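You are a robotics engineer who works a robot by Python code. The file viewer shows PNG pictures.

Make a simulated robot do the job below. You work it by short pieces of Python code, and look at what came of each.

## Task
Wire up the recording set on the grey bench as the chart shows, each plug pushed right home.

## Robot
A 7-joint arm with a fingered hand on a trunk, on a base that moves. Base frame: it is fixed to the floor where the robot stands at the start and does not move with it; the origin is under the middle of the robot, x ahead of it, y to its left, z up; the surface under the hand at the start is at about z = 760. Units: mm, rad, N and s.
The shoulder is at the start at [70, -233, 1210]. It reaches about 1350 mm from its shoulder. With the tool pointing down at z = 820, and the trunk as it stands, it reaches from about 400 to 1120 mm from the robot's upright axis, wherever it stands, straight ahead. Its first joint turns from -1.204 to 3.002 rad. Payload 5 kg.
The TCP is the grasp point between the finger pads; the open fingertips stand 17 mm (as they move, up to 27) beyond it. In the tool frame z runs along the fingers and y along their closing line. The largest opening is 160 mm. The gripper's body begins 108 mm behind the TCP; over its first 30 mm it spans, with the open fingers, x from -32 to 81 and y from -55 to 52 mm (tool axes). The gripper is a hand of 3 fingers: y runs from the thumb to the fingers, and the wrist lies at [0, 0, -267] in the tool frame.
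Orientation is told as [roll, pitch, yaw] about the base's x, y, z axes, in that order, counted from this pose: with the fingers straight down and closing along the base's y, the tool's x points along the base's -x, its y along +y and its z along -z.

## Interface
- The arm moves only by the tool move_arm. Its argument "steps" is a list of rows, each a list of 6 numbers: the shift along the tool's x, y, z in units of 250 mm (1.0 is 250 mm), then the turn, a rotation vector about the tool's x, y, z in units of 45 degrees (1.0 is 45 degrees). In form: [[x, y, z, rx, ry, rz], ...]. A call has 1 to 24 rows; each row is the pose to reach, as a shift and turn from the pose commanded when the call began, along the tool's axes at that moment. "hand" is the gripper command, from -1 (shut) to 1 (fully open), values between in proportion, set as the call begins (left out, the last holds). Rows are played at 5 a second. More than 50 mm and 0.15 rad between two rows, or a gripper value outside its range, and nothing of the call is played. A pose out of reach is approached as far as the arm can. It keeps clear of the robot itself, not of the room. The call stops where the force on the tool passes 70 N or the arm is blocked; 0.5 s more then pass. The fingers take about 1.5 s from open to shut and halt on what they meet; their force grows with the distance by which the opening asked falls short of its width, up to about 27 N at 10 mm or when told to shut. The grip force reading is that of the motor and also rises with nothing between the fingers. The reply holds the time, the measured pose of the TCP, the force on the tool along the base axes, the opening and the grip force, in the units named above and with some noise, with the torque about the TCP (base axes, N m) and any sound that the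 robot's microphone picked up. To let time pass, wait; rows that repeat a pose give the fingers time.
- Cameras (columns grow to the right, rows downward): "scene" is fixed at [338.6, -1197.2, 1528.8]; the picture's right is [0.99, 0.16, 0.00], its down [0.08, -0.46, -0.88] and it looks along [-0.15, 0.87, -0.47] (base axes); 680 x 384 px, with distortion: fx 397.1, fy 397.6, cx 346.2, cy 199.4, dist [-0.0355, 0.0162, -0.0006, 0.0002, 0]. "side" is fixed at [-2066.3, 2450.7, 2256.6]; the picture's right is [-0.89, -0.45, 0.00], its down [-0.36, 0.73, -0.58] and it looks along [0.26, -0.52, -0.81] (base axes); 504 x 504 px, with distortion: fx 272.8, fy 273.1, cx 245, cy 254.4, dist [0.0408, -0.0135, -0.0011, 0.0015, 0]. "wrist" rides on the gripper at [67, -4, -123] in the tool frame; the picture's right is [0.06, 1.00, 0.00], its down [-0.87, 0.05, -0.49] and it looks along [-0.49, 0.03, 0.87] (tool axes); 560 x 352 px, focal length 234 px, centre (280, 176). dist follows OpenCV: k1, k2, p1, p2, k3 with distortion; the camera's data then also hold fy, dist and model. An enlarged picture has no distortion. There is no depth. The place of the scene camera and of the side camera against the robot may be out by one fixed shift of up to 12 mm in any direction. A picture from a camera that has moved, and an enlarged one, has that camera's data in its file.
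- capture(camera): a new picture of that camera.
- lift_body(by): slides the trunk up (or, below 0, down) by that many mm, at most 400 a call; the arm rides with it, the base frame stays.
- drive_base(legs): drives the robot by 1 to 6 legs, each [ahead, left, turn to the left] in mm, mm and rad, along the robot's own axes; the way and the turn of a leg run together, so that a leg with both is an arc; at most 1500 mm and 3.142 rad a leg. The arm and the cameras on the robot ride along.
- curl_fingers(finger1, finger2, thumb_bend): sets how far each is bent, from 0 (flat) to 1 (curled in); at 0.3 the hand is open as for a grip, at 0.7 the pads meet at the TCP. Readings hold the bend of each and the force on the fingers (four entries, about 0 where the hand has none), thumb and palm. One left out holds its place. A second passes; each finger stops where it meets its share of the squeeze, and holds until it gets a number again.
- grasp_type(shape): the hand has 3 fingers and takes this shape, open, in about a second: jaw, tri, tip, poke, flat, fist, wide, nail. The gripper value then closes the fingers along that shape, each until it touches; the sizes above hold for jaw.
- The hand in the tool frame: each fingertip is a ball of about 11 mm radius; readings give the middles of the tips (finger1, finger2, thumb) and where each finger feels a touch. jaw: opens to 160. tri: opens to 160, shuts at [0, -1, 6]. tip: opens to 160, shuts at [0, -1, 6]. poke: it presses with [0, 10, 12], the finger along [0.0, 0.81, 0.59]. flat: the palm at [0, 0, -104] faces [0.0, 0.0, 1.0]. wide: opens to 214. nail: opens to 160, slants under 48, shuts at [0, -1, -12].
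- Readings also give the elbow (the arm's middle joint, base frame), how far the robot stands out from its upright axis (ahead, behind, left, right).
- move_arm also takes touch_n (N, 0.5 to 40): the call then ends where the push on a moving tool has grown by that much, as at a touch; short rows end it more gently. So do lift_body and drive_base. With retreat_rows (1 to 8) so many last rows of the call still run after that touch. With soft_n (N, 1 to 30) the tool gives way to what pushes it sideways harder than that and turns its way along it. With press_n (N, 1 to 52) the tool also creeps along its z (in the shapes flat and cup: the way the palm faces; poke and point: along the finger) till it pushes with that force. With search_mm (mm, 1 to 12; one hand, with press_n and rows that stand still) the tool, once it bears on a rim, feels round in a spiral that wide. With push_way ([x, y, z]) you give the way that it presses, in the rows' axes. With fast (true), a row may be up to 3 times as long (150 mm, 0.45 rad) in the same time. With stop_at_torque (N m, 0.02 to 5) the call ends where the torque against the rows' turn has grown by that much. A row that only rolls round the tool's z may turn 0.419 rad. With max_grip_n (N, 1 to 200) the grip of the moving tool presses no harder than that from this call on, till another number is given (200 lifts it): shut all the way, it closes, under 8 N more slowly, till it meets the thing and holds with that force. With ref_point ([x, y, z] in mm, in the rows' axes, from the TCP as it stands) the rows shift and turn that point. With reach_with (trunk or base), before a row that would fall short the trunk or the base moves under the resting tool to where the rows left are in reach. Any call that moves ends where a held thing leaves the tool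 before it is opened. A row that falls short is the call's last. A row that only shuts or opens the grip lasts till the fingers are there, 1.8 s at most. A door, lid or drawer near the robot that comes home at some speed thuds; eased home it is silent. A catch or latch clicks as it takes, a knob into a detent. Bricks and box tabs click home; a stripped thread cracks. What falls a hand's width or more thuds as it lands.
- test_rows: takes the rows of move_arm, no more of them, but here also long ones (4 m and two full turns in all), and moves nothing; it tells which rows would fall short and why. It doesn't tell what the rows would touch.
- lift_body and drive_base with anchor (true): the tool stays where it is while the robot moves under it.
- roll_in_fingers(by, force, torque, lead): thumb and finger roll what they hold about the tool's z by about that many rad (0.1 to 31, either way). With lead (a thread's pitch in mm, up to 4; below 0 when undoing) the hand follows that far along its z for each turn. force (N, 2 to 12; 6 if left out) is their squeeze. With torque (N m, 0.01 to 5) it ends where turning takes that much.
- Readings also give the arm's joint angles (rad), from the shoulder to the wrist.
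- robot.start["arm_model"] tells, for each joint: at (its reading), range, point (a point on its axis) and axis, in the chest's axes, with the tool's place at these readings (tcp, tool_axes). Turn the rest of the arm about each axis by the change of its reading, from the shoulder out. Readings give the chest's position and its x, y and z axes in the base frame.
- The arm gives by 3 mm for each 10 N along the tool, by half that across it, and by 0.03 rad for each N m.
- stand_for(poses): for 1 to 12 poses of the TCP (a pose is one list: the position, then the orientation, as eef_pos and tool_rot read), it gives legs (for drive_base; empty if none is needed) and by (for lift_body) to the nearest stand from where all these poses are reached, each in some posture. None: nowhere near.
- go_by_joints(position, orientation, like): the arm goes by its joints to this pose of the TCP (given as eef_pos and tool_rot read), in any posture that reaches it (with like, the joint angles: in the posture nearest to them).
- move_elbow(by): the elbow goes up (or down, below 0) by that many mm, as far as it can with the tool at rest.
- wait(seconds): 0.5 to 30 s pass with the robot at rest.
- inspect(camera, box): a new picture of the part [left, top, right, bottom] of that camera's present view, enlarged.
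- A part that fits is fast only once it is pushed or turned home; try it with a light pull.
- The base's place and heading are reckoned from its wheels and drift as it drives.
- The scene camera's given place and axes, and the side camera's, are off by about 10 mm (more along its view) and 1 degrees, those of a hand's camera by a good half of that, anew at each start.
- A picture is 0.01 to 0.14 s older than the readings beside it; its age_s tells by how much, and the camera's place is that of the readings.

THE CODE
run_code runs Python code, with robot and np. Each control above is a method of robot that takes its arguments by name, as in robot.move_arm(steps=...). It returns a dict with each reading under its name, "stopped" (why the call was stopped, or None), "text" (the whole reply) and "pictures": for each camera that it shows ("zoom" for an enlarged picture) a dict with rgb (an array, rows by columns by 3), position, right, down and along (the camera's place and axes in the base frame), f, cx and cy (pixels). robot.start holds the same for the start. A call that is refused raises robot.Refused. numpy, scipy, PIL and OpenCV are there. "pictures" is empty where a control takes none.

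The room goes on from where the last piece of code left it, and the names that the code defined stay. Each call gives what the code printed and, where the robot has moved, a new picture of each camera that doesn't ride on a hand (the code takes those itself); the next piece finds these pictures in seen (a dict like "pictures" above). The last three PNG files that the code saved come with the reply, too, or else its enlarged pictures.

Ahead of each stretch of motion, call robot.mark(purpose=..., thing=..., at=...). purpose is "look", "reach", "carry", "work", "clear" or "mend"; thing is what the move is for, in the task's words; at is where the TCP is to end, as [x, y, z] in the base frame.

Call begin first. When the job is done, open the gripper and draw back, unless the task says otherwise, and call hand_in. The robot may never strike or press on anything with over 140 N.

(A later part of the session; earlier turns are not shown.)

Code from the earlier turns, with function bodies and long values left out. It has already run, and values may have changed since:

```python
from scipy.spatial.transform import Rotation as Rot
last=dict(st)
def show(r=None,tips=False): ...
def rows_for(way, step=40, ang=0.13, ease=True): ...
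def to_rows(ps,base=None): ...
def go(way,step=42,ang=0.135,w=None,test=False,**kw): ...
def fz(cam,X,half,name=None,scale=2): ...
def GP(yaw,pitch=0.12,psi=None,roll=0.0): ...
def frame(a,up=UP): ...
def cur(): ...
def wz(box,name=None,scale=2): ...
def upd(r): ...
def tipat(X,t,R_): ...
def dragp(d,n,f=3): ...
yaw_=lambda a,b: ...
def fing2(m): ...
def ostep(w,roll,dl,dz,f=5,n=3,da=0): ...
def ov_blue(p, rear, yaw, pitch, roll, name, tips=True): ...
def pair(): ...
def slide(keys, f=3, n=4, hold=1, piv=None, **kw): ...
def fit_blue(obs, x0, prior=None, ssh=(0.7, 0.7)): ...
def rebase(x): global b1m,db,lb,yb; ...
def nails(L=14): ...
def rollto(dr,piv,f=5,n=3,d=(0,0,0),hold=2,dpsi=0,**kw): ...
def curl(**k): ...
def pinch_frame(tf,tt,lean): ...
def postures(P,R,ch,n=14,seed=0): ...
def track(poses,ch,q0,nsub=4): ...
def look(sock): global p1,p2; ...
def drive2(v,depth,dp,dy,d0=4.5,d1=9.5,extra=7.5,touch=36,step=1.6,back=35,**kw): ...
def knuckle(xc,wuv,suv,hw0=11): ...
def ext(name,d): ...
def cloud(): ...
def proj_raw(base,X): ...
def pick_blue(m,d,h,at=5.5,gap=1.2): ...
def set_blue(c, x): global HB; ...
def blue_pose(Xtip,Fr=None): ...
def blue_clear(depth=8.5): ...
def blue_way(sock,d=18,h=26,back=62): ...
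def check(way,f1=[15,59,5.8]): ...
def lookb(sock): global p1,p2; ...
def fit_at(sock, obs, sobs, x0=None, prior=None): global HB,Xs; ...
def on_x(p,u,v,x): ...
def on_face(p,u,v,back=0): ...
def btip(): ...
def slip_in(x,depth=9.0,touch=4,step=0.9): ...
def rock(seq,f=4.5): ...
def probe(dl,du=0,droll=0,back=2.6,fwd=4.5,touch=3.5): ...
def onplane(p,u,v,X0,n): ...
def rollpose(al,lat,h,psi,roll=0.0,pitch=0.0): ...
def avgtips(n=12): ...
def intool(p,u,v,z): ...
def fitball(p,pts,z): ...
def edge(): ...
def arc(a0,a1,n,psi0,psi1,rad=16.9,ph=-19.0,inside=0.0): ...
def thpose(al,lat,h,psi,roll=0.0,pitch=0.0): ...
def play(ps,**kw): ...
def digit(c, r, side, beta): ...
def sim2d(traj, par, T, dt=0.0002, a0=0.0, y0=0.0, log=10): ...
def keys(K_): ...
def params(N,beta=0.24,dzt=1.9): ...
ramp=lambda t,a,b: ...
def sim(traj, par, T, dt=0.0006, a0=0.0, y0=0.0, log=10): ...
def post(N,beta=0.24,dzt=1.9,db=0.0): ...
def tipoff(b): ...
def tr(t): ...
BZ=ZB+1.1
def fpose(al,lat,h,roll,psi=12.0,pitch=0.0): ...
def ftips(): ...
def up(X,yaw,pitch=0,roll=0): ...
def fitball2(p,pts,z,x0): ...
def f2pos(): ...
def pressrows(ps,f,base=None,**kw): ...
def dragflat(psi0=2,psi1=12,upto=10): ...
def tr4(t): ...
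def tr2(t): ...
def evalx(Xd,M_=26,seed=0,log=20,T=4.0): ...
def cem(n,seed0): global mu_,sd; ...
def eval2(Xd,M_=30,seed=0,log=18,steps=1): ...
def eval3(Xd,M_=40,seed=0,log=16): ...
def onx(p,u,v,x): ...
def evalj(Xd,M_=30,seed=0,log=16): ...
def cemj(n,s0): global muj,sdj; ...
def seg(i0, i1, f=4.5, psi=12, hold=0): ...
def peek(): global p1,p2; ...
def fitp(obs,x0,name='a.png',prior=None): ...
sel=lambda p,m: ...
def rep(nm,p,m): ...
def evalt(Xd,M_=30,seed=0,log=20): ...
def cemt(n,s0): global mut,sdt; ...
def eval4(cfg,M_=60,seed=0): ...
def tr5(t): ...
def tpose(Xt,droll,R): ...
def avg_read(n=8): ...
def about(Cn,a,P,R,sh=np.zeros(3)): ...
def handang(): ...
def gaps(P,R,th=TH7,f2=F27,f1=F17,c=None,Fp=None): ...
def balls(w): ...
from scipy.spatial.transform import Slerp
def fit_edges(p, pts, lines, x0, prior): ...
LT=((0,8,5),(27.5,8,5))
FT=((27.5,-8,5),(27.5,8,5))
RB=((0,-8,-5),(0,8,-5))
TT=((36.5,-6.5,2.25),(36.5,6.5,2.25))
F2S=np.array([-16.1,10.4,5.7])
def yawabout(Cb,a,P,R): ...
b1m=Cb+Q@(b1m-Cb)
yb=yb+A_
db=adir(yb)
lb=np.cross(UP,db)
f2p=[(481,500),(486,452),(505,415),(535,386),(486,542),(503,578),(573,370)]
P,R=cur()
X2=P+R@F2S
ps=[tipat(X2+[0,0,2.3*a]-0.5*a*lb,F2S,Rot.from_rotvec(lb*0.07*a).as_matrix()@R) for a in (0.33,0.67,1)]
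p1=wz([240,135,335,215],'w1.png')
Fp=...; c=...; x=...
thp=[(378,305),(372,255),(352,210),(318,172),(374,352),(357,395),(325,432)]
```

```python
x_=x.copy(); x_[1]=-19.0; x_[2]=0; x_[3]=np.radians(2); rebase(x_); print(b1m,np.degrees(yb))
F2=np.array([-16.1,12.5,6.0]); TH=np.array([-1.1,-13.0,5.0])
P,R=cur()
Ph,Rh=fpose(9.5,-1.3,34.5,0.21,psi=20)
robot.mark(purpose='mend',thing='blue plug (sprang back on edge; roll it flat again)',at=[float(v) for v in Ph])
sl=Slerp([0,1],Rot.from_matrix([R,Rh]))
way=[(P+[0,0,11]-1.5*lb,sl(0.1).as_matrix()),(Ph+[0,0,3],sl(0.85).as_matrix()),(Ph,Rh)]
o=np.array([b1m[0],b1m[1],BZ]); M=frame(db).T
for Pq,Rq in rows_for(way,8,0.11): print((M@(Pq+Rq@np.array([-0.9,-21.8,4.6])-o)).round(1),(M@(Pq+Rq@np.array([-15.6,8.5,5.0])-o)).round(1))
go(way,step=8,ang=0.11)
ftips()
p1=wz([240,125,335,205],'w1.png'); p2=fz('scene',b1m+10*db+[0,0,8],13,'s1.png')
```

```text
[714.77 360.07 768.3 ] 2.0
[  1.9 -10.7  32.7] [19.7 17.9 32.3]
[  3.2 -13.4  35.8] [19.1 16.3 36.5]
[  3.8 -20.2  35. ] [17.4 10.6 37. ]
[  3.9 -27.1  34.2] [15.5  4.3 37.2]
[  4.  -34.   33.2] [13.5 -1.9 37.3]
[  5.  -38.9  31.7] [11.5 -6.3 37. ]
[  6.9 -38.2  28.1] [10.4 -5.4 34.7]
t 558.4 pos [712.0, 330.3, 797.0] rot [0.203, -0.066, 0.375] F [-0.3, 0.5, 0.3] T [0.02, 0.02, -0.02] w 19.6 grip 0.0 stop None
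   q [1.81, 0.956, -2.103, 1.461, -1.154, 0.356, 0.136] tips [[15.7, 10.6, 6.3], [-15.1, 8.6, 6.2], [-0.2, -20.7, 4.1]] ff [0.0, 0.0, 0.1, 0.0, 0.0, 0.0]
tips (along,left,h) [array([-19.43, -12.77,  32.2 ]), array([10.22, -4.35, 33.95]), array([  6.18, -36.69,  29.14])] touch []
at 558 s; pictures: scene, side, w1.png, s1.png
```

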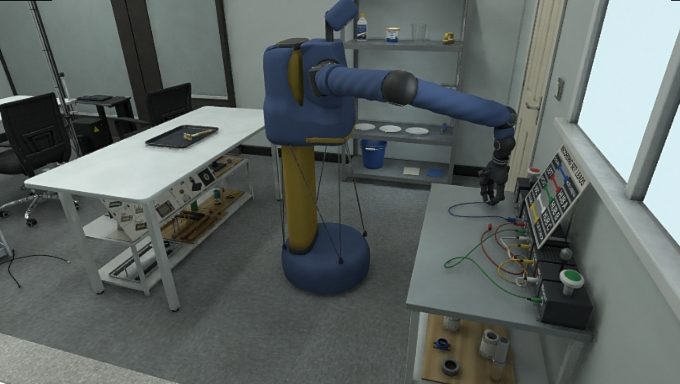

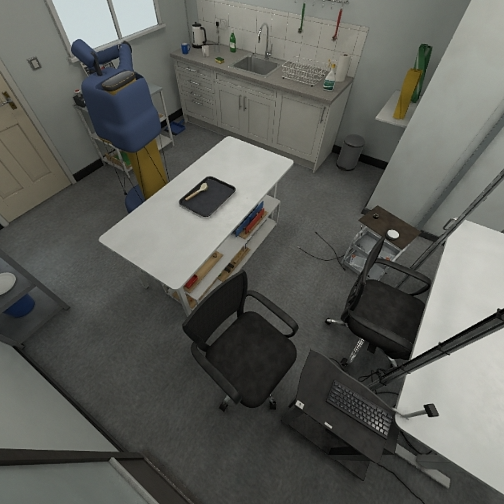

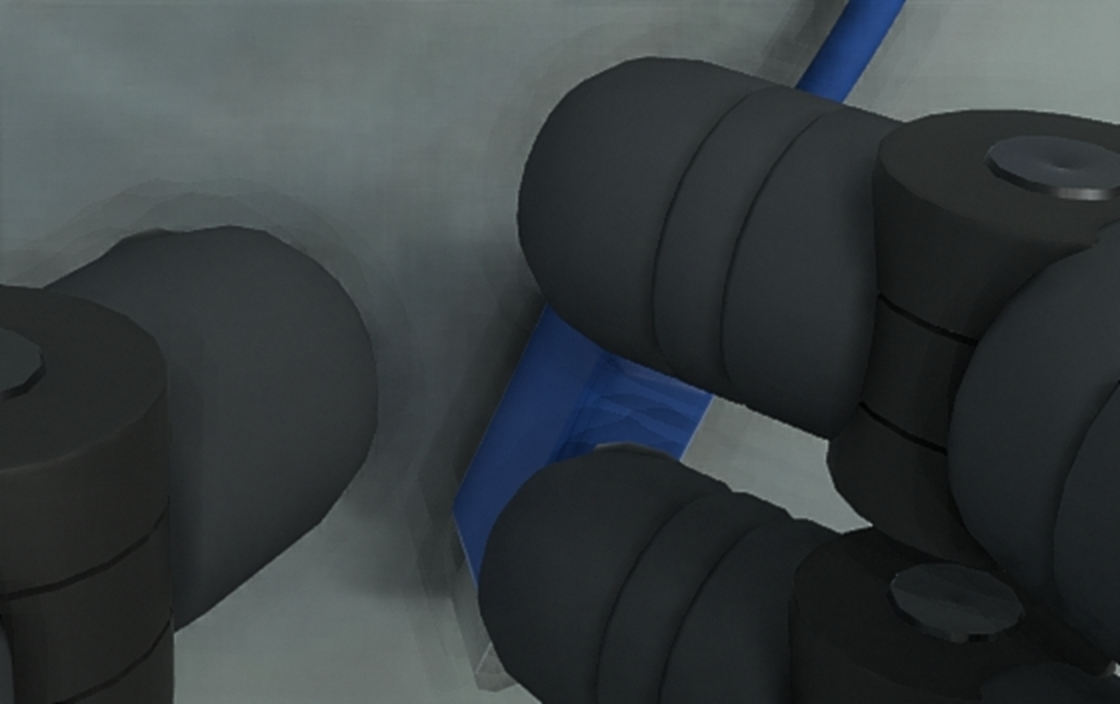

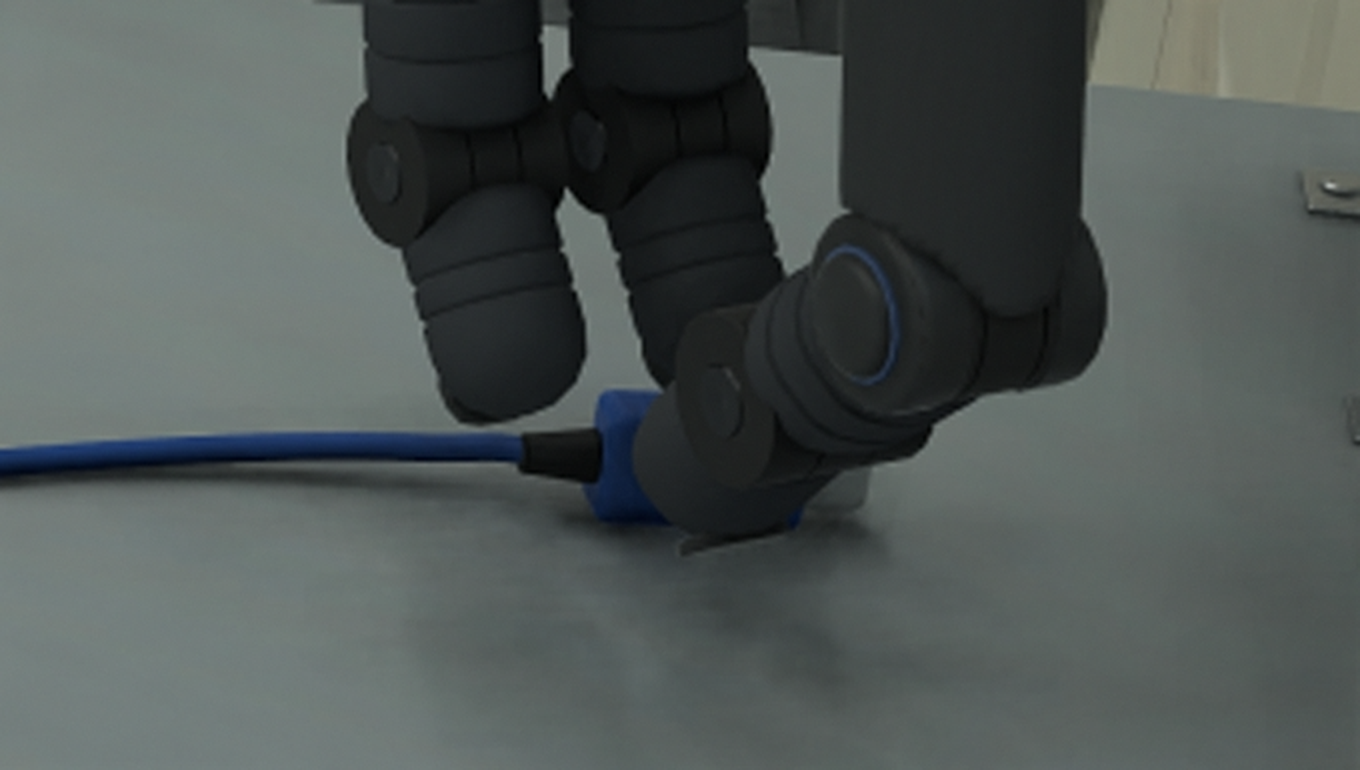

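```python
c,x,Fp=fit_edges(p1,[(451,508,(27.5,-8,5)),(476,689,(36.5,6.5,2.25))],[(548,305,(0,-8,5),(27.5,-8,5)),(712,397,(0,8,-5),(27.5,8,-5)),(681,459,(0,8,-5),(27.5,8,-5)),(475,580,(27.5,-8,5),(27.5,8,5)),(597,380,(0,8,5),(27.5,8,5)),(560,450,(0,8,5),(27.5,8,5))],[0,0,0,yb,0.0,1.57],{2:(0,0.4),4:(0,0.03),5:(1.571,0.03)})
rebase(x); print(b1m,np.degrees(yb)); handang(); f2pos()
```

```text
rear [0.7 0.9 0. ] yaw,pitch,roll [ 3.9 -0.1 90.5] res [ 0.5  0.1 -0.5 -0.1 -0.5 -0.2 -0.2  0.   0.1  0.8  0.  -0.1  0.3]
[715.44 361.03 768.3 ] 3.942912443333226
lean-back 0.002 psi 18.0 roll 0.213
f2 ball [ 9.1 -1.7 35. ]
at 558 s; pictures: a.png
```

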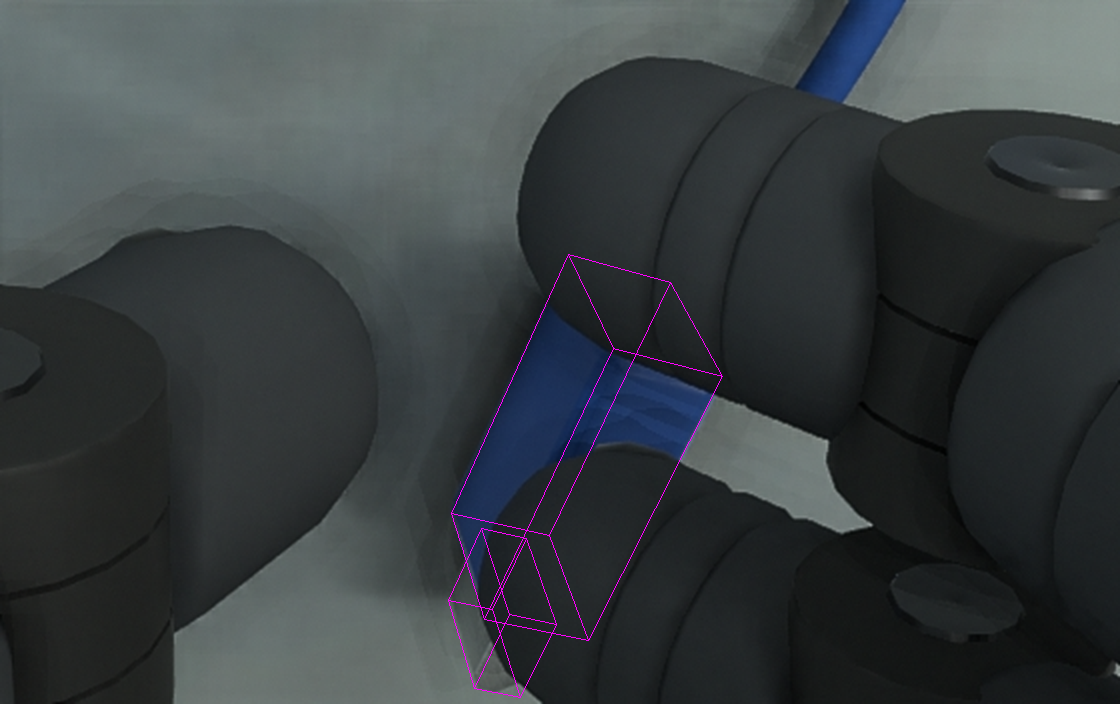

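```python
Pq,Rq=fpose(9.8,-1.4,29.3,0.21,psi=20)
robot.mark(purpose='mend',thing='blue plug (roll it flat again)',at=[float(v) for v in Pq+28.4*lb+[0,0,-10]])
P,R=cur(); sl=Slerp([0,1],Rot.from_matrix([R,Rq]))
ps=[(P+(Pq-P)*a,sl(a).as_matrix()) for a in (0.4,0.8,1)]
r=upd(robot.move_arm(steps=to_rows(ps),hand=4.3/80-1)); show(); f2pos()
r=pressrows([cur()]*2,5)
v=frame(db).T@(cur()[0]+cur()[1]@F2-[b1m[0],b1m[1],BZ])
if 28.3<v[2]<31 and -3<v[1]<0 and last['finger forces'][1]>2:
    r=seg(0,10,f=9)
p1=wz([240,135,335,215],'w1.png'); p2=fz('scene',b1m+10*db+10*lb+[0,0,8],13,'s1.png')
print(frame(db).T@np.array(last['wrist_force']),last['bend']); handang()
```

```text
t 559.4 pos [713.4, 329.6, 791.5] rot [0.194, -0.073, 0.405] F [0.5, 0.5, -0.3] T [0.01, 0.0, -0.04] w 5.5 grip 0.1 stop None
   q [1.805, 0.955, -2.107, 1.459, -1.147, 0.351, 0.105] tips [[14.5, 9.8, 4.6], [-15.3, 9.7, 5.7], [-0.2, -13.4, 3.8]] ff [0.0, 0.3, 0.0, 0.0, 0.1, 0.0]
f2 ball [ 9.4 -2.5 29.7]
t 560.0 pos [713.6, 329.6, 791.1] rot [0.195, -0.074, 0.405] F [-0.9, -0.8, 6.0] T [0.15, -0.04, 0.0] w 5.0 grip 0.0 stop None
   q [1.803, 0.955, -2.107, 1.457, -1.145, 0.351, 0.105] tips [[15.9, 12.0, 5.4], [-14.4, 11.6, 5.6], [-0.1, -13.9, 4.3]] ff [0.0, 5.9, 0.1, 0.0, 0.1, 0.0]
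f2 ball [ 9.6 -2.5 29.4]
tips (along,left,h) [array([-20.34, -13.62,  27.52]), array([ 8.31, -3.94, 29.51]), array([  3.48, -32.42,  24.8 ])] touch [None, array([ 4.01, -5.39, 16.4 ]), None]
t 562.5 pos [709.7, 357.0, 782.3] rot [0.093, -0.043, 0.409] F [-1.6, -4.2, 10.4] T [-0.04, 0.02, 0.01] w 4.9 grip 0.1 stop None
   q [1.798, 0.913, -2.103, 1.525, -1.164, 0.23, 0.199] tips [[15.3, 10.7, 6.1], [-14.4, 13.6, 6.6], [-0.3, -15.2, 5.2]] ff [0.0, 0.9, 0.0, 0.0, 6.8, 0.1]
f2 ball [ 8.5 24.8 17.9]
tips (along,left,h) [array([-20.42,  12.67,  16.31]), array([ 6.57, 25.37, 17.33]), array([ 2.99, -6.47, 15.46])] touch [None, array([ 6.83, 15.7 , 14.63]), array([ 3.07,  3.31, 11.83])]
[-1.89 -4.08 10.4 ] [0.7, 0.68, 0.69]
lean-back 0.008 psi 19.7 roll 0.102
at 563 s; pictures: scene, side, w1.png, s1.png
```

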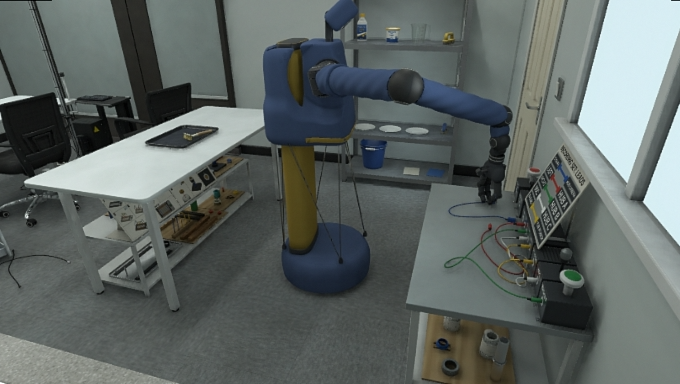

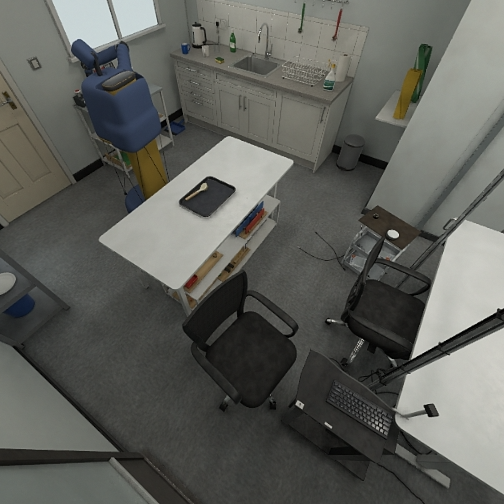

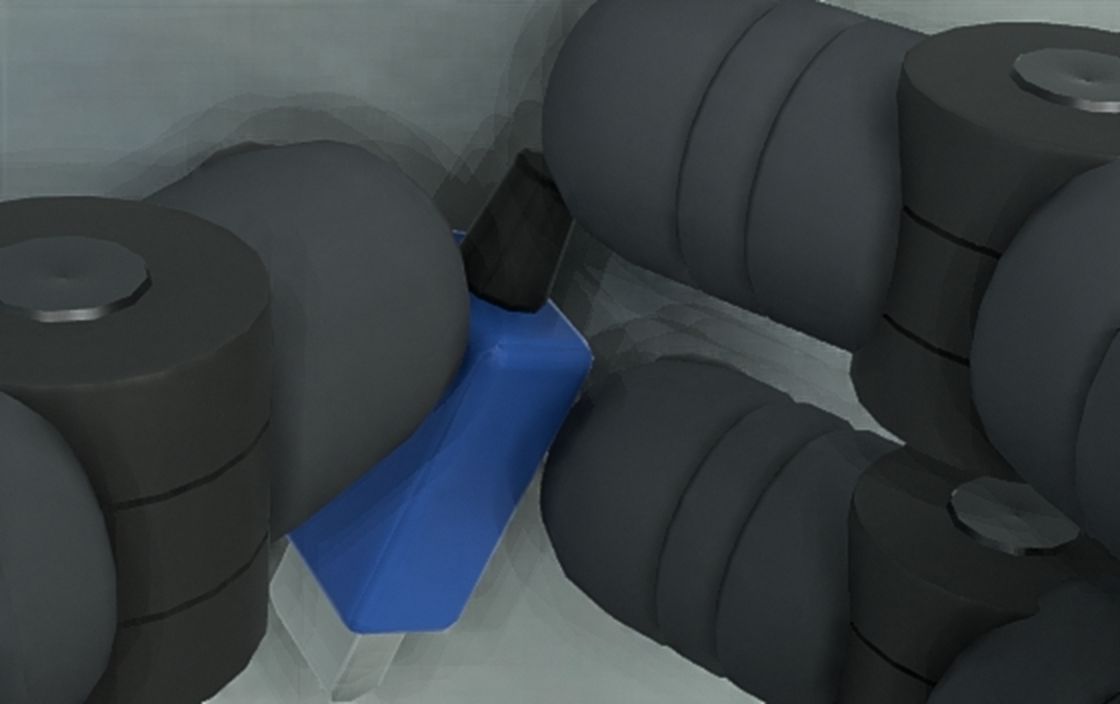

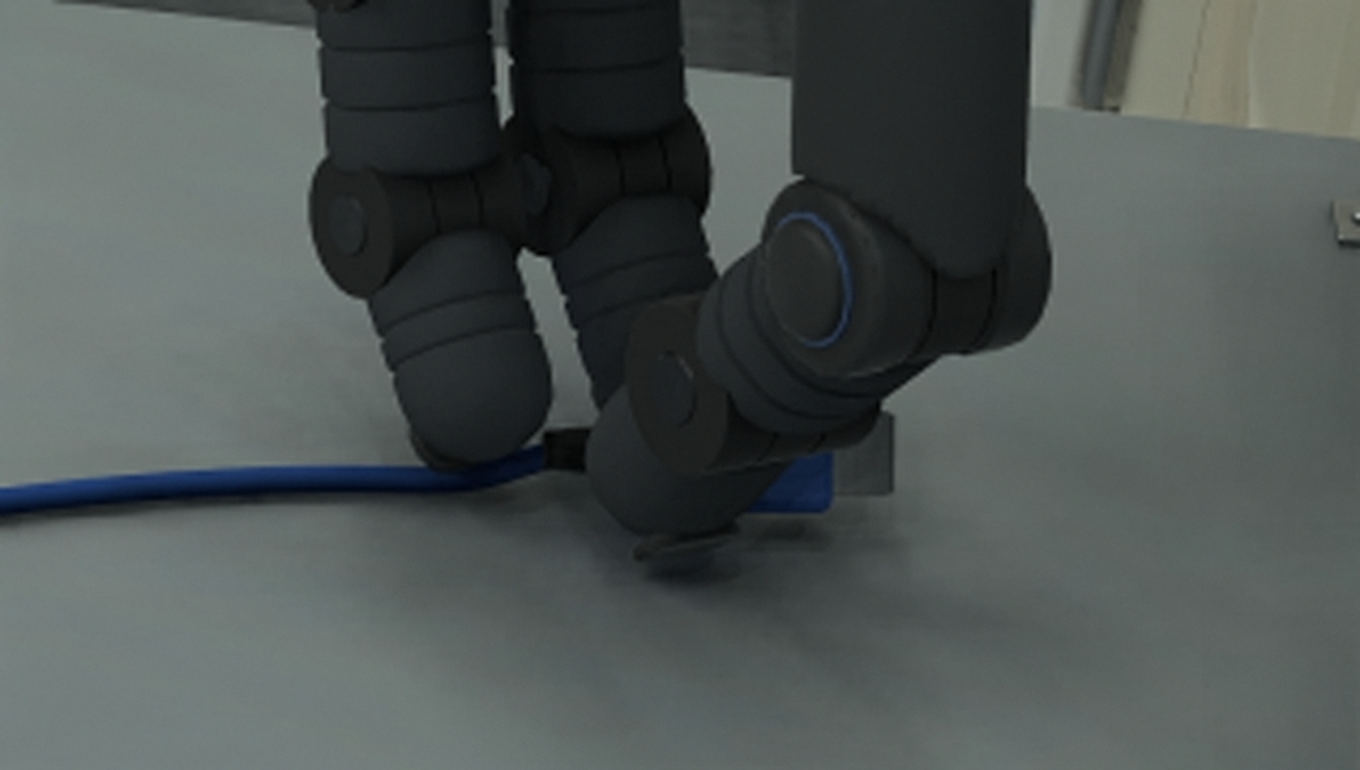

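```python
obs=[(p1,352,636,(27.5,8,5)),(p1,455,631,(27.5,8,-5)),(p1,496,347,(0,8,5)),(p1,597,356,(0,8,-5)),(p1,333,700,(36.5,6.5,2.25)),(p1,375,690,(36.5,6.5,-2.25))]
c,x,Fp=fitp(obs,[0,8,1,yb,0,1.0],prior={2:(1.2,0.5),4:(0,0.03)})
cpl,Fpl=c.copy(),Fp.copy()
thp=[(469,308),(463,256),(443,211),(409,173),(465,355),(447,398),(415,436)]
f2p=[(541,495),(546,452),(565,413),(595,384),(546,538),(563,574),(630,367)]
fitball2(p1,thp,5.0,[0,-14,11]); fitball2(p1,f2p,6.3,[-15,13,10])
gaps(*cur(),np.array([-0.9,-15.3,5.0]),np.array([-15.6,13.3,6.3]),np.array([14.3,11.2,6]))
```

```text
rear [0.38 8.08 1.15] yaw,pitch,roll [ 3.97  0.73 63.63] shift [-1.49  0.79] res [-0.05 -0.32 -0.03 -0.76 -0.23  0.4   0.49 -0.4  -0.4   0.1   0.23  1.01 -0.3   0.16  0.03 -0.02 -0.1   0.42]
(0, 8, 5) [ 0.5  7.2 18.4] (0, -8, 5) [0.3 0.1 4.1] (0, -8, -5) [ 0.3  9.  -0.3] (27.5, -8, -5) [27.8  9.  -0.7] (27.5, 8, -5) [27.9 16.1 13.6] 
in the plug frame: f2 [  8.   15.5 -11. ] thumb [ 2.5  0.7 14. ]
[ -0.9 -15.7  12.5] [-0.11  0.    0.05 -0.02  0.06  0.06 -0.04]
[-15.7  13.2  10.3] [-0.13  0.01  0.09  0.04  0.    0.05 -0.07]
th [ 3.1 -0.5 15.9] h 15.7 gap -0.6 | f2 [  7.3  15.5 -11.7] h 17.6 gap -0.2 | f1 [-20.1   8.8  -1.6] h 16.5 gap 0.5
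at 563 s; pictures: a.png
```

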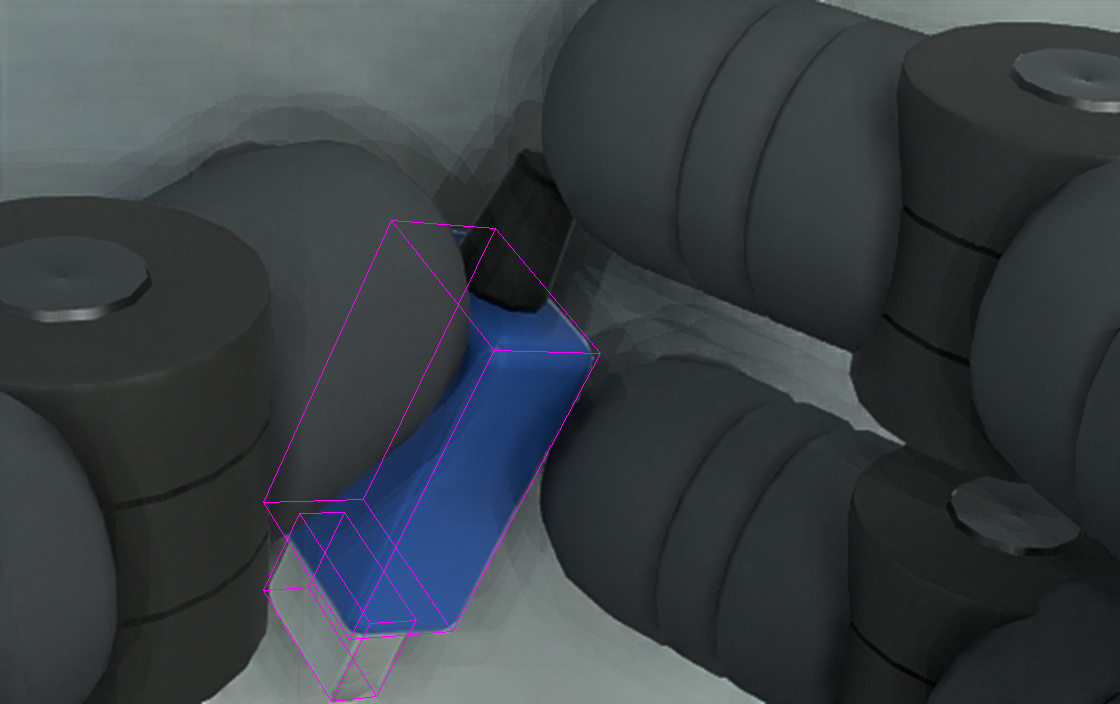

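```python
TH=np.array([-0.9,-14.5,5.0])
P,R=cur(); Xt=P+R@TH
ys=[0.9,2.0,3.2,4.4,5.6,6.8,8.0,9.2,10.4,11.7,13,14.3,15.6,16.9,18.0]
zs=[0.2,0.6,1.1,1.7,2.3,2.9,3.4,3.8,4.1,4.3,4.4,4.5,4.5,4.5,4.5]
rs=[-0.035,-0.075,-0.115,-0.155,-0.19,-0.215,-0.235,-0.25,-0.26,-0.26,-0.26,-0.26,-0.26,-0.26,-0.26]
ps=[tpose(Xt+y*lb+[0,0,z]+0.06*y*db,r_,R) for y,z,r_ in zip(ys,zs,rs)]
o=np.array([b1m[0],b1m[1],BZ]); M=frame(db).T
print([round(float((Pq+Rq@np.array([-15.6,13.3,6.3]))[2]-BZ),1) for Pq,Rq in ps])
print(robot.test_rows(steps=to_rows(ps))['text'])
robot.mark(purpose='mend',thing='blue plug (roll it flat again)',at=[float(v) for v in ps[-1][0]])
r=pressrows(ps,15)
p1=wz([240,135,335,215],'w1.png'); p2=fz('scene',b1m+10*db+20*lb+[0,0,8],13,'s1.png')
print(frame(db).T@np.array(last['wrist_force']),last['bend']); handang()
```

```text
[16.8, 15.9, 15.2, 14.5, 14.0, 13.9, 13.8, 13.7, 13.7, 13.9, 14.0, 14.1, 14.1, 14.1, 14.1]
every row is in reach
fingertips at the last pose, as now bent (base frame): [[692.0, 381.0, 771.0], [719.0, 394.0, 770.0], [716.0, 364.0, 776.0]]
t 567.0 pos [710.5, 374.9, 780.9] rot [-0.164, 0.047, 0.413] F [-1.9, -7.2, 19.8] T [-0.31, -0.09, -0.06] w 7.5 grip 5.2 stop None
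   q [1.813, 0.794, -2.143, 1.593, -1.274, 0.017, 0.353] tips [[15.0, 8.5, 5.0], [-14.7, 9.9, 4.7], [0.1, -14.0, 2.6]] ff [0.0, 0.4, 0.0, 0.0, 19.7, 0.0]
f2 ball [10.4 40.8 12.2]
tips (along,left,h) [array([-17.48,  26.76,  15.36]), array([ 9.95, 38.16, 14.01]), array([ 4.18, 11.4 , 20.72])] touch [None, array([10.37, 29.75, 10.8 ]), array([ 3.98, 11.77, 11.11])]
[-2.39 -7.05 19.8 ] [0.71, 0.7, 0.68]
lean-back 0.012 psi 20.0 roll -0.172
at 567 s; pictures: scene, side, w1.png, s1.png
```

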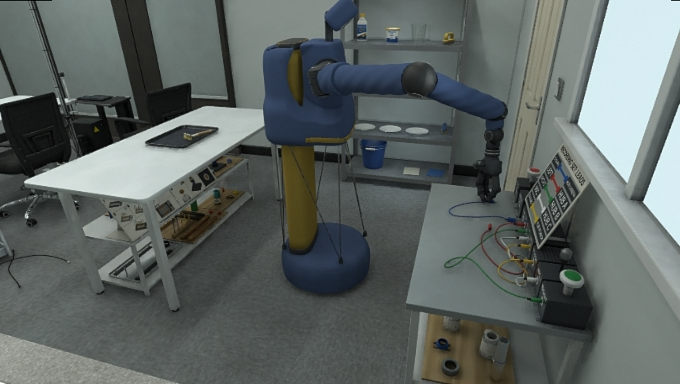

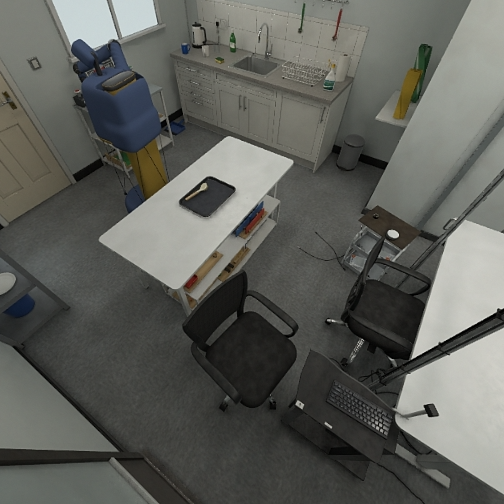

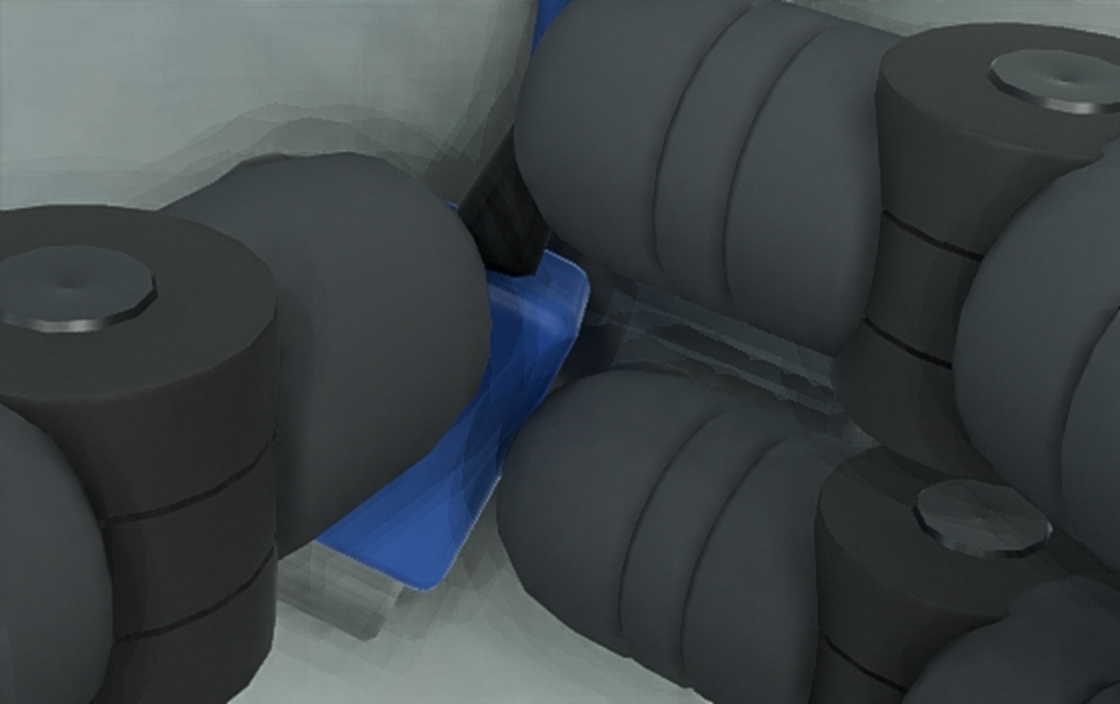

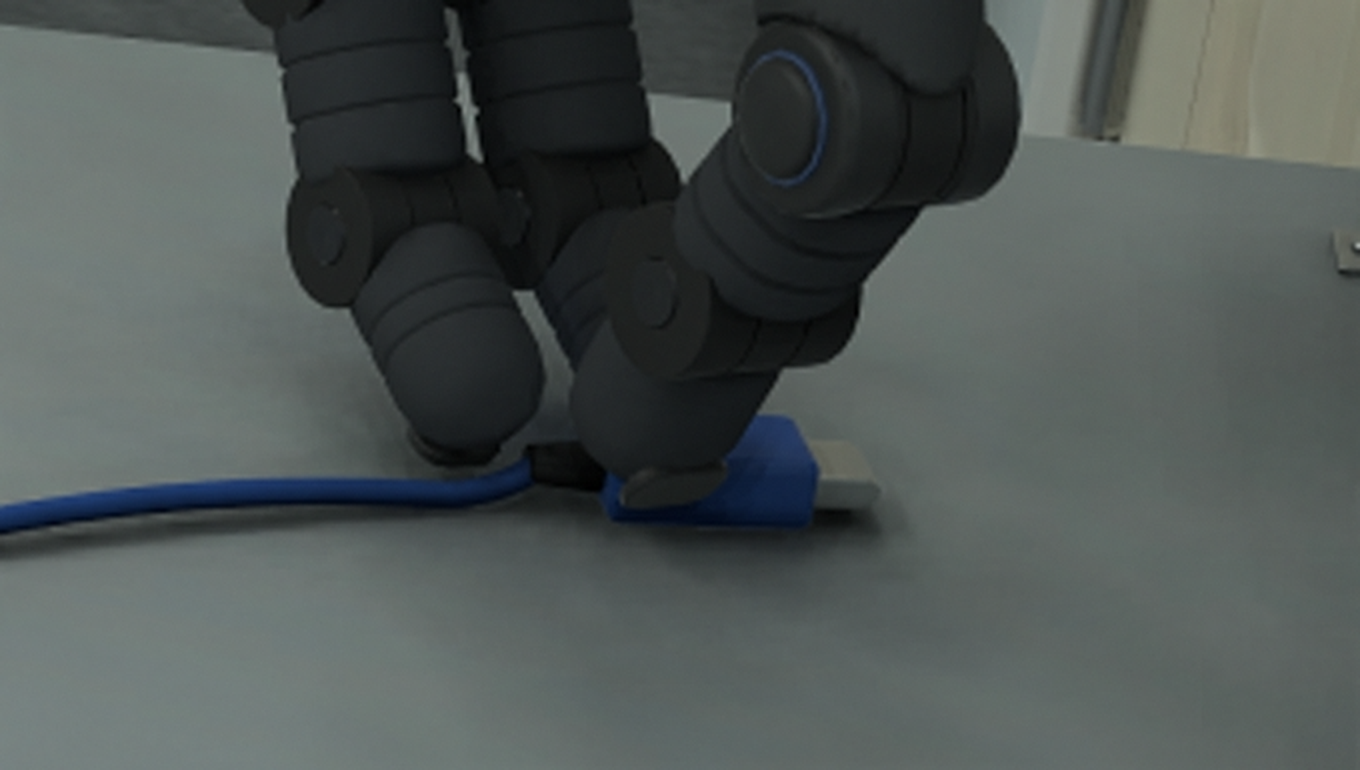

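```python
obs=[(p1,432,595,(27.5,8,5)),(p1,580,335,(0,8,5)),(p1,593,271,(0,8,-5)),(p1,374,643,(36.5,6.5,2.25))]
c,x,Fp=fitp(obs,[0,20,-3,yb,0,0.0],prior={2:(-3,0.5),4:(0,0.03),5:(0,0.1)})
rebase(x); print(b1m,np.degrees(yb)); handang(); ftips()
```

```text
rear [ 1.61 21.25 -3.06] yaw,pitch,roll [ 2.15  1.55 -2.71] shift [-1.49  0.79] res [-0.42  0.1   0.3  -0.63  0.09  0.09  0.02  0.48 -0.3   0.16  0.03 -0.02 -0.12  0.9  -0.47]
(0, 8, 5) [ 2.  29.5  9.5] (0, -8, 5) [ 1.5 13.5 10.2] (0, -8, -5) [ 1.2 13.   0.2] (27.5, -8, -5) [28.7 12.2 -0.5] (27.5, 8, -5) [29.2 28.1 -1.3] 
in the plug frame: f2 [ 8.  19.5  8.5] thumb [  3.7 -10.9  13.2]
[715.59 382.34 768.3 ] 2.1458397972907237
lean-back 0.017 psi 21.8 roll -0.171
tips (along,left,h) [array([-19.25,   4.91,  15.36]), array([ 7.8 , 17.17, 14.01]), array([ 2.88, -9.77, 20.72])] touch [None, array([ 8.49,  8.77, 10.8 ]), array([ 2.67, -9.4 , 11.11])]
at 567 s; pictures: a.png
```

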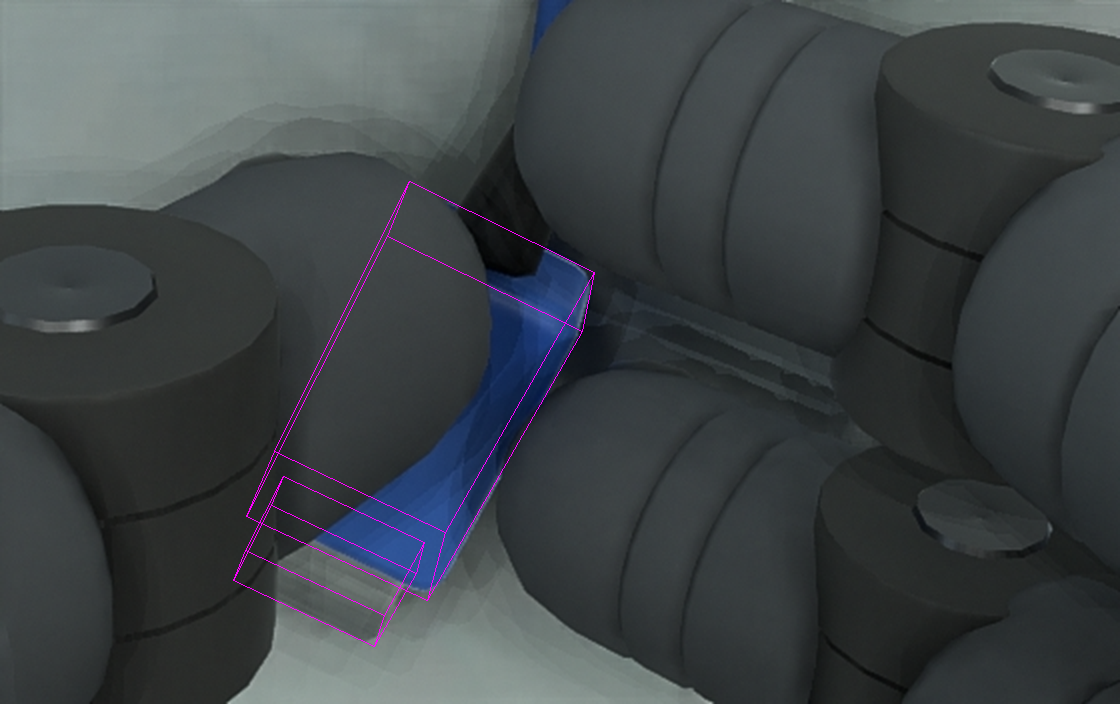

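```python
P,R=cur(); Cn=b1m-8*lb+3*db; Cn[2]=BZ+10
ss=(1-np.cos(np.linspace(0,np.pi,13)[1:]))/2
ps=[about(Cn,0.42*s_,P,R,0.5*s_*db) for s_ in ss]
print(robot.test_rows(steps=to_rows(ps))['text'])
robot.mark(purpose='work',thing='blue plug (hold it flat and get a finger on its far edge)',at=[float(v) for v in ps[-1][0]])
r=pressrows(ps,17,hand=-1,max_grip_n=5)
p1=wz([240,135,335,215],'w1.png'); p2=fz('scene',b1m+10*db+[0,0,8],13,'s1.png')
print(frame(db).T@np.array(last['wrist_force']),last['bend']); handang()
```

```text
every row is in reach
fingertips at the last pose, as now bent (base frame): [[694.0, 375.0, 774.0], [721.0, 387.0, 777.0], [716.0, 360.0, 772.0]]
t 569.9 pos [712.5, 372.0, 782.1] rot [0.231, -0.11, 0.4] F [1.7, -4.4, 15.2] T [-0.07, -0.11, 0.0] w 5.3 grip 5.0 stop None
   q [1.745, 0.958, -2.032, 1.499, -1.117, 0.33, 0.154] tips [[15.5, 9.5, 5.2], [-15.4, 11.4, 6.1], [0.5, -8.6, 2.3]] ff [0.3, 2.8, 0.0, 0.0, 16.1, 0.0]
f2 ball [10.2 19.1 21.6]
tips (along,left,h) [array([-18.05,   5.04,  18.25]), array([ 9.98, 17.88, 21.2 ]), array([ 2.51, -6.71, 18.58])] touch [None, array([ 9.96, 16.02, 11.82]), array([ 4.47, -1.4 , 10.39])]
[ 1.53 -4.46 15.2 ] [0.71, 0.7, 0.72]
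lean-back 0.019 psi 21.6 roll 0.255
at 570 s; pictures: scene, side, w1.png, s1.png
```

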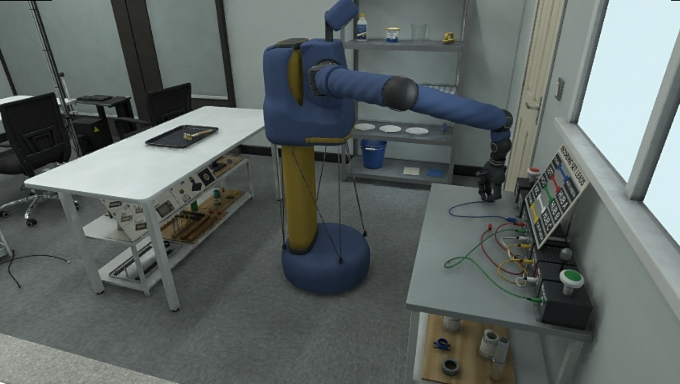

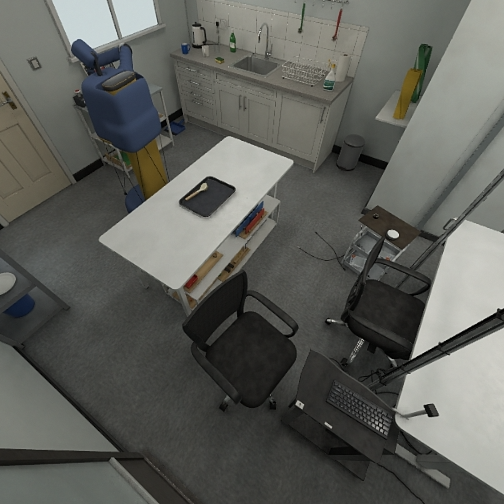

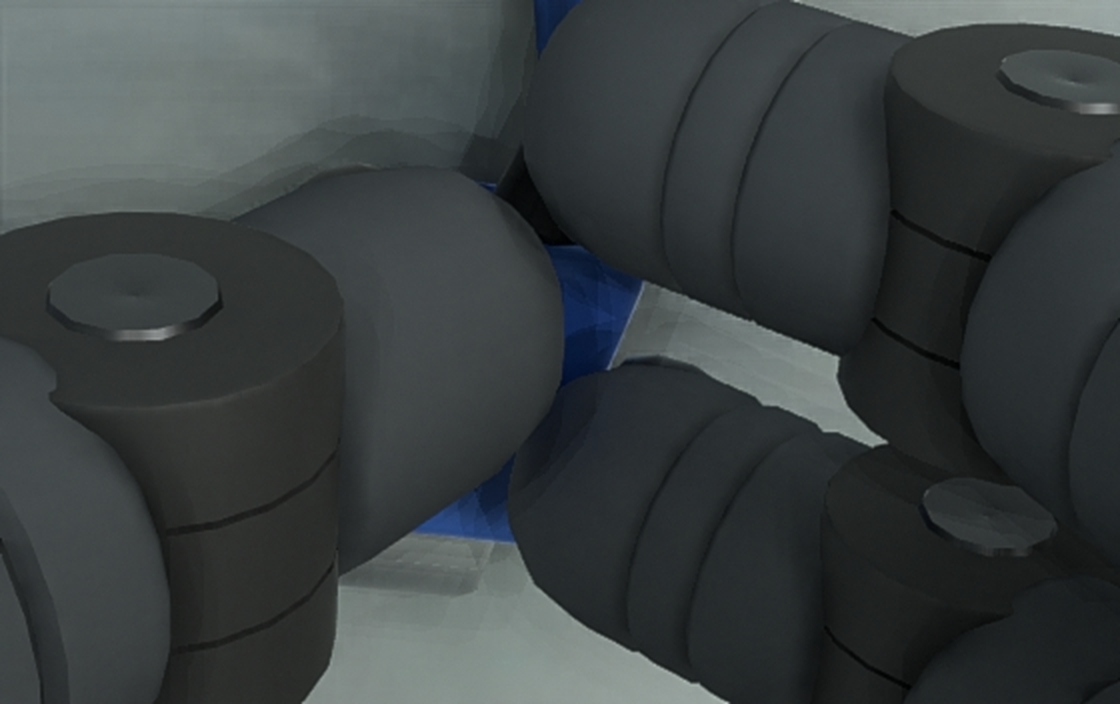

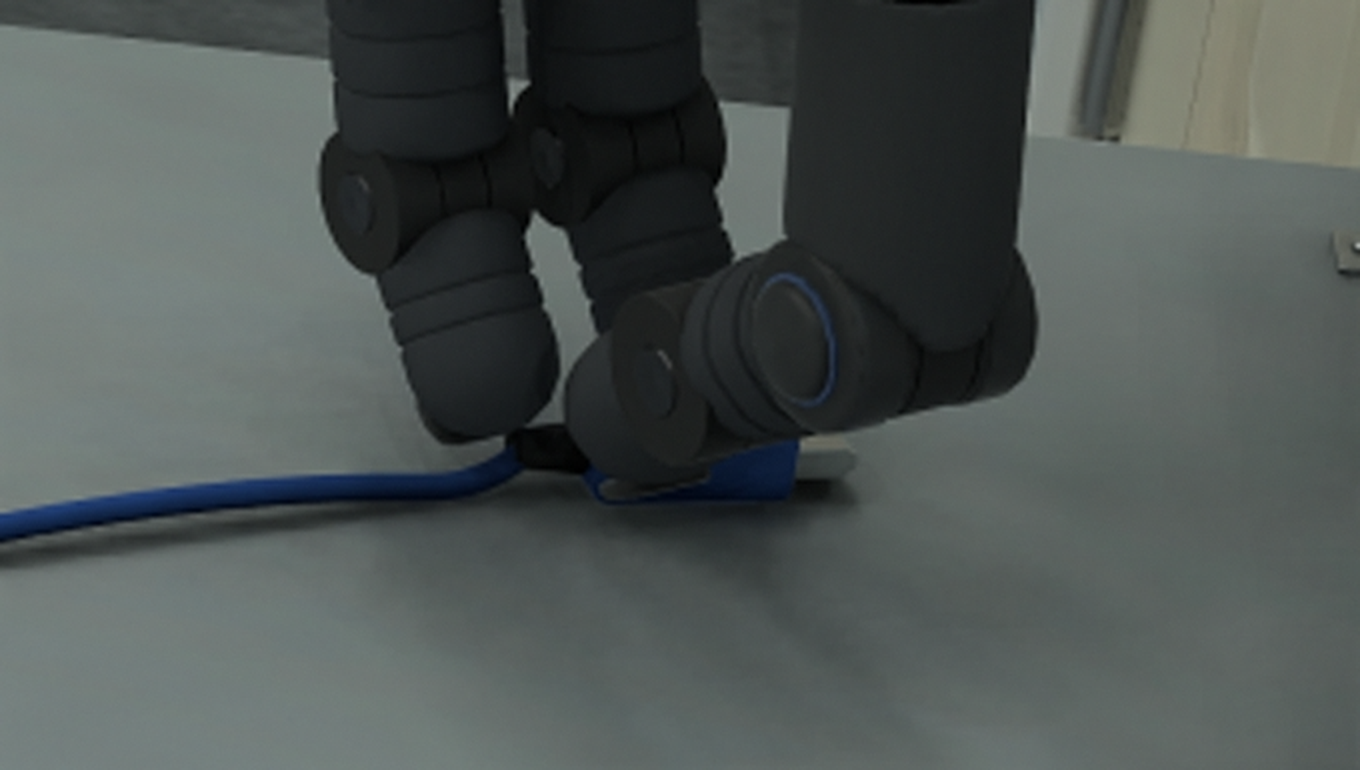

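```python
c,x,Fp=fit_edges(p1,[(473,596,(36.5,6.5,2.25))],[(644,284,*LT),(610,368,*LT),(415,531,*FT),(512,542,*FT),(345,583,*TT),(488,184,*RB)],[0,7,-3,yb+0.1,0,0],{2:(-3,0.5),4:(0,0.03),5:(0,0.05)})
rebase(x); cpl,Fpl=c.copy(),Fp.copy(); print(b1m,np.degrees(yb)); handang(); ftips()
thp=[(564,330),(558,277),(538,231),(503,194),(560,378),(543,421),(512,458)]
f2p=[(508,497),(513,455),(511,535),(525,570),(540,590),(575,380),(605,369)]
fitball2(p1,thp,2.5,[0,-8,11]); fitball2(p1,f2p,5.5,[-15,11,10])
```

```text
rear [-0.7  7.1 -3.1] yaw,pitch,roll [ 9.5  1.5 -0. ] res [ 0.1  0.3  0.2 -0.3 -0.   0.1 -0.5  0.5 -0.2  0.9 -0. ]
[714.67 389.38 768.3 ] 9.545365045624646
lean-back 0.051 psi 14.5 roll 0.250
tips (along,left,h) [array([-17.52,   0.23,  18.25]), array([11.94,  9.35, 21.2 ]), array([  1.36, -14.07,  18.58])] touch [None, array([11.68,  7.51, 11.82]), array([ 3.99, -9.06, 10.39])]
[-1.  -9.  12.5] [-0.14  0.    0.1  -0.05  0.03  0.09 -0.05]
[-15.8  10.7  10.2] [-0.11  0.07  0.    0.04 -0.    0.06 -0.06]
at 570 s; pictures: a.png
```

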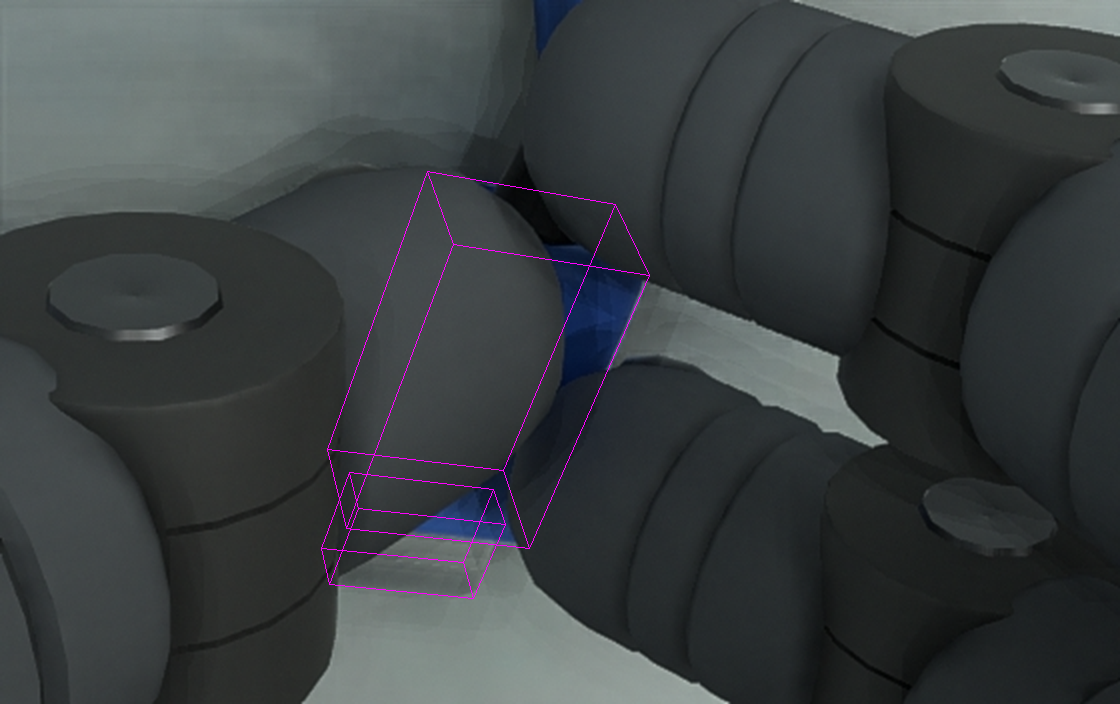

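```python
P,R=cur(); o=np.array([b1m[0],b1m[1],BZ]); M=frame(db).T
Nl=o+12*db+8*lb+[0,0,10.3]; Nt=R.T@(Nl-P); ha=handang()
ss=(1-np.cos(np.linspace(0,np.pi,10)[1:]))/2
ps=[tipat(Nl-1.0*a*lb,Nt,GP(yb,ha[0]+(-0.01-ha[0])*a,psi=ha[1],roll=ha[2]+(-0.06-ha[2])*a)) for a in ss]
print(robot.test_rows(steps=to_rows(ps))['text'])
robot.mark(purpose='work',thing='blue plug (hold it flat with the front finger, free the thumb)',at=[float(v) for v in ps[-1][0]])
r=pressrows(ps,8,max_grip_n=2)
p1=wz([240,135,335,215],'w1.png'); p2=fz('scene',b1m+10*db+[0,0,8],13,'s1.png')
print(frame(db).T@np.array(last['wrist_force']),last['bend']); handang()
```

```text
lean-back 0.051 psi 14.5 roll 0.250
every row is in reach
fingertips at the last pose, as now bent (base frame): [[693.0, 379.0, 776.0], [720.0, 392.0, 774.0], [715.0, 369.0, 779.0]]
t 572.0 pos [711.1, 376.8, 783.7] rot [-0.048, 0.028, 0.42] F [-1.5, 0.6, 8.6] T [0.02, 0.0, 0.02] w 4.8 grip 1.8 stop None
   q [1.791, 0.84, -2.086, 1.559, -1.26, 0.106, 0.278] tips [[15.8, 12.6, 5.8], [-16.0, 10.5, 5.6], [0.5, -11.6, 3.5]] ff [0.0, 4.9, 0.1, 0.1, 3.4, 0.0]
f2 ball [11.6 14.1 17.4]
tips (along,left,h) [array([-19.29,   6.18,  18.44]), array([12.  , 12.18, 17.88]), array([  1.67, -13.22,  21.49])] touch [None, array([11.47,  6.06, 12.21]), array([  2.31, -10.71,  12.54])]
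[-1.38  0.84  8.6 ] [0.7, 0.7, 0.71]
lean-back -0.014 psi 14.7 roll -0.054
at 572 s; pictures: scene, side, w1.png, s1.png
```

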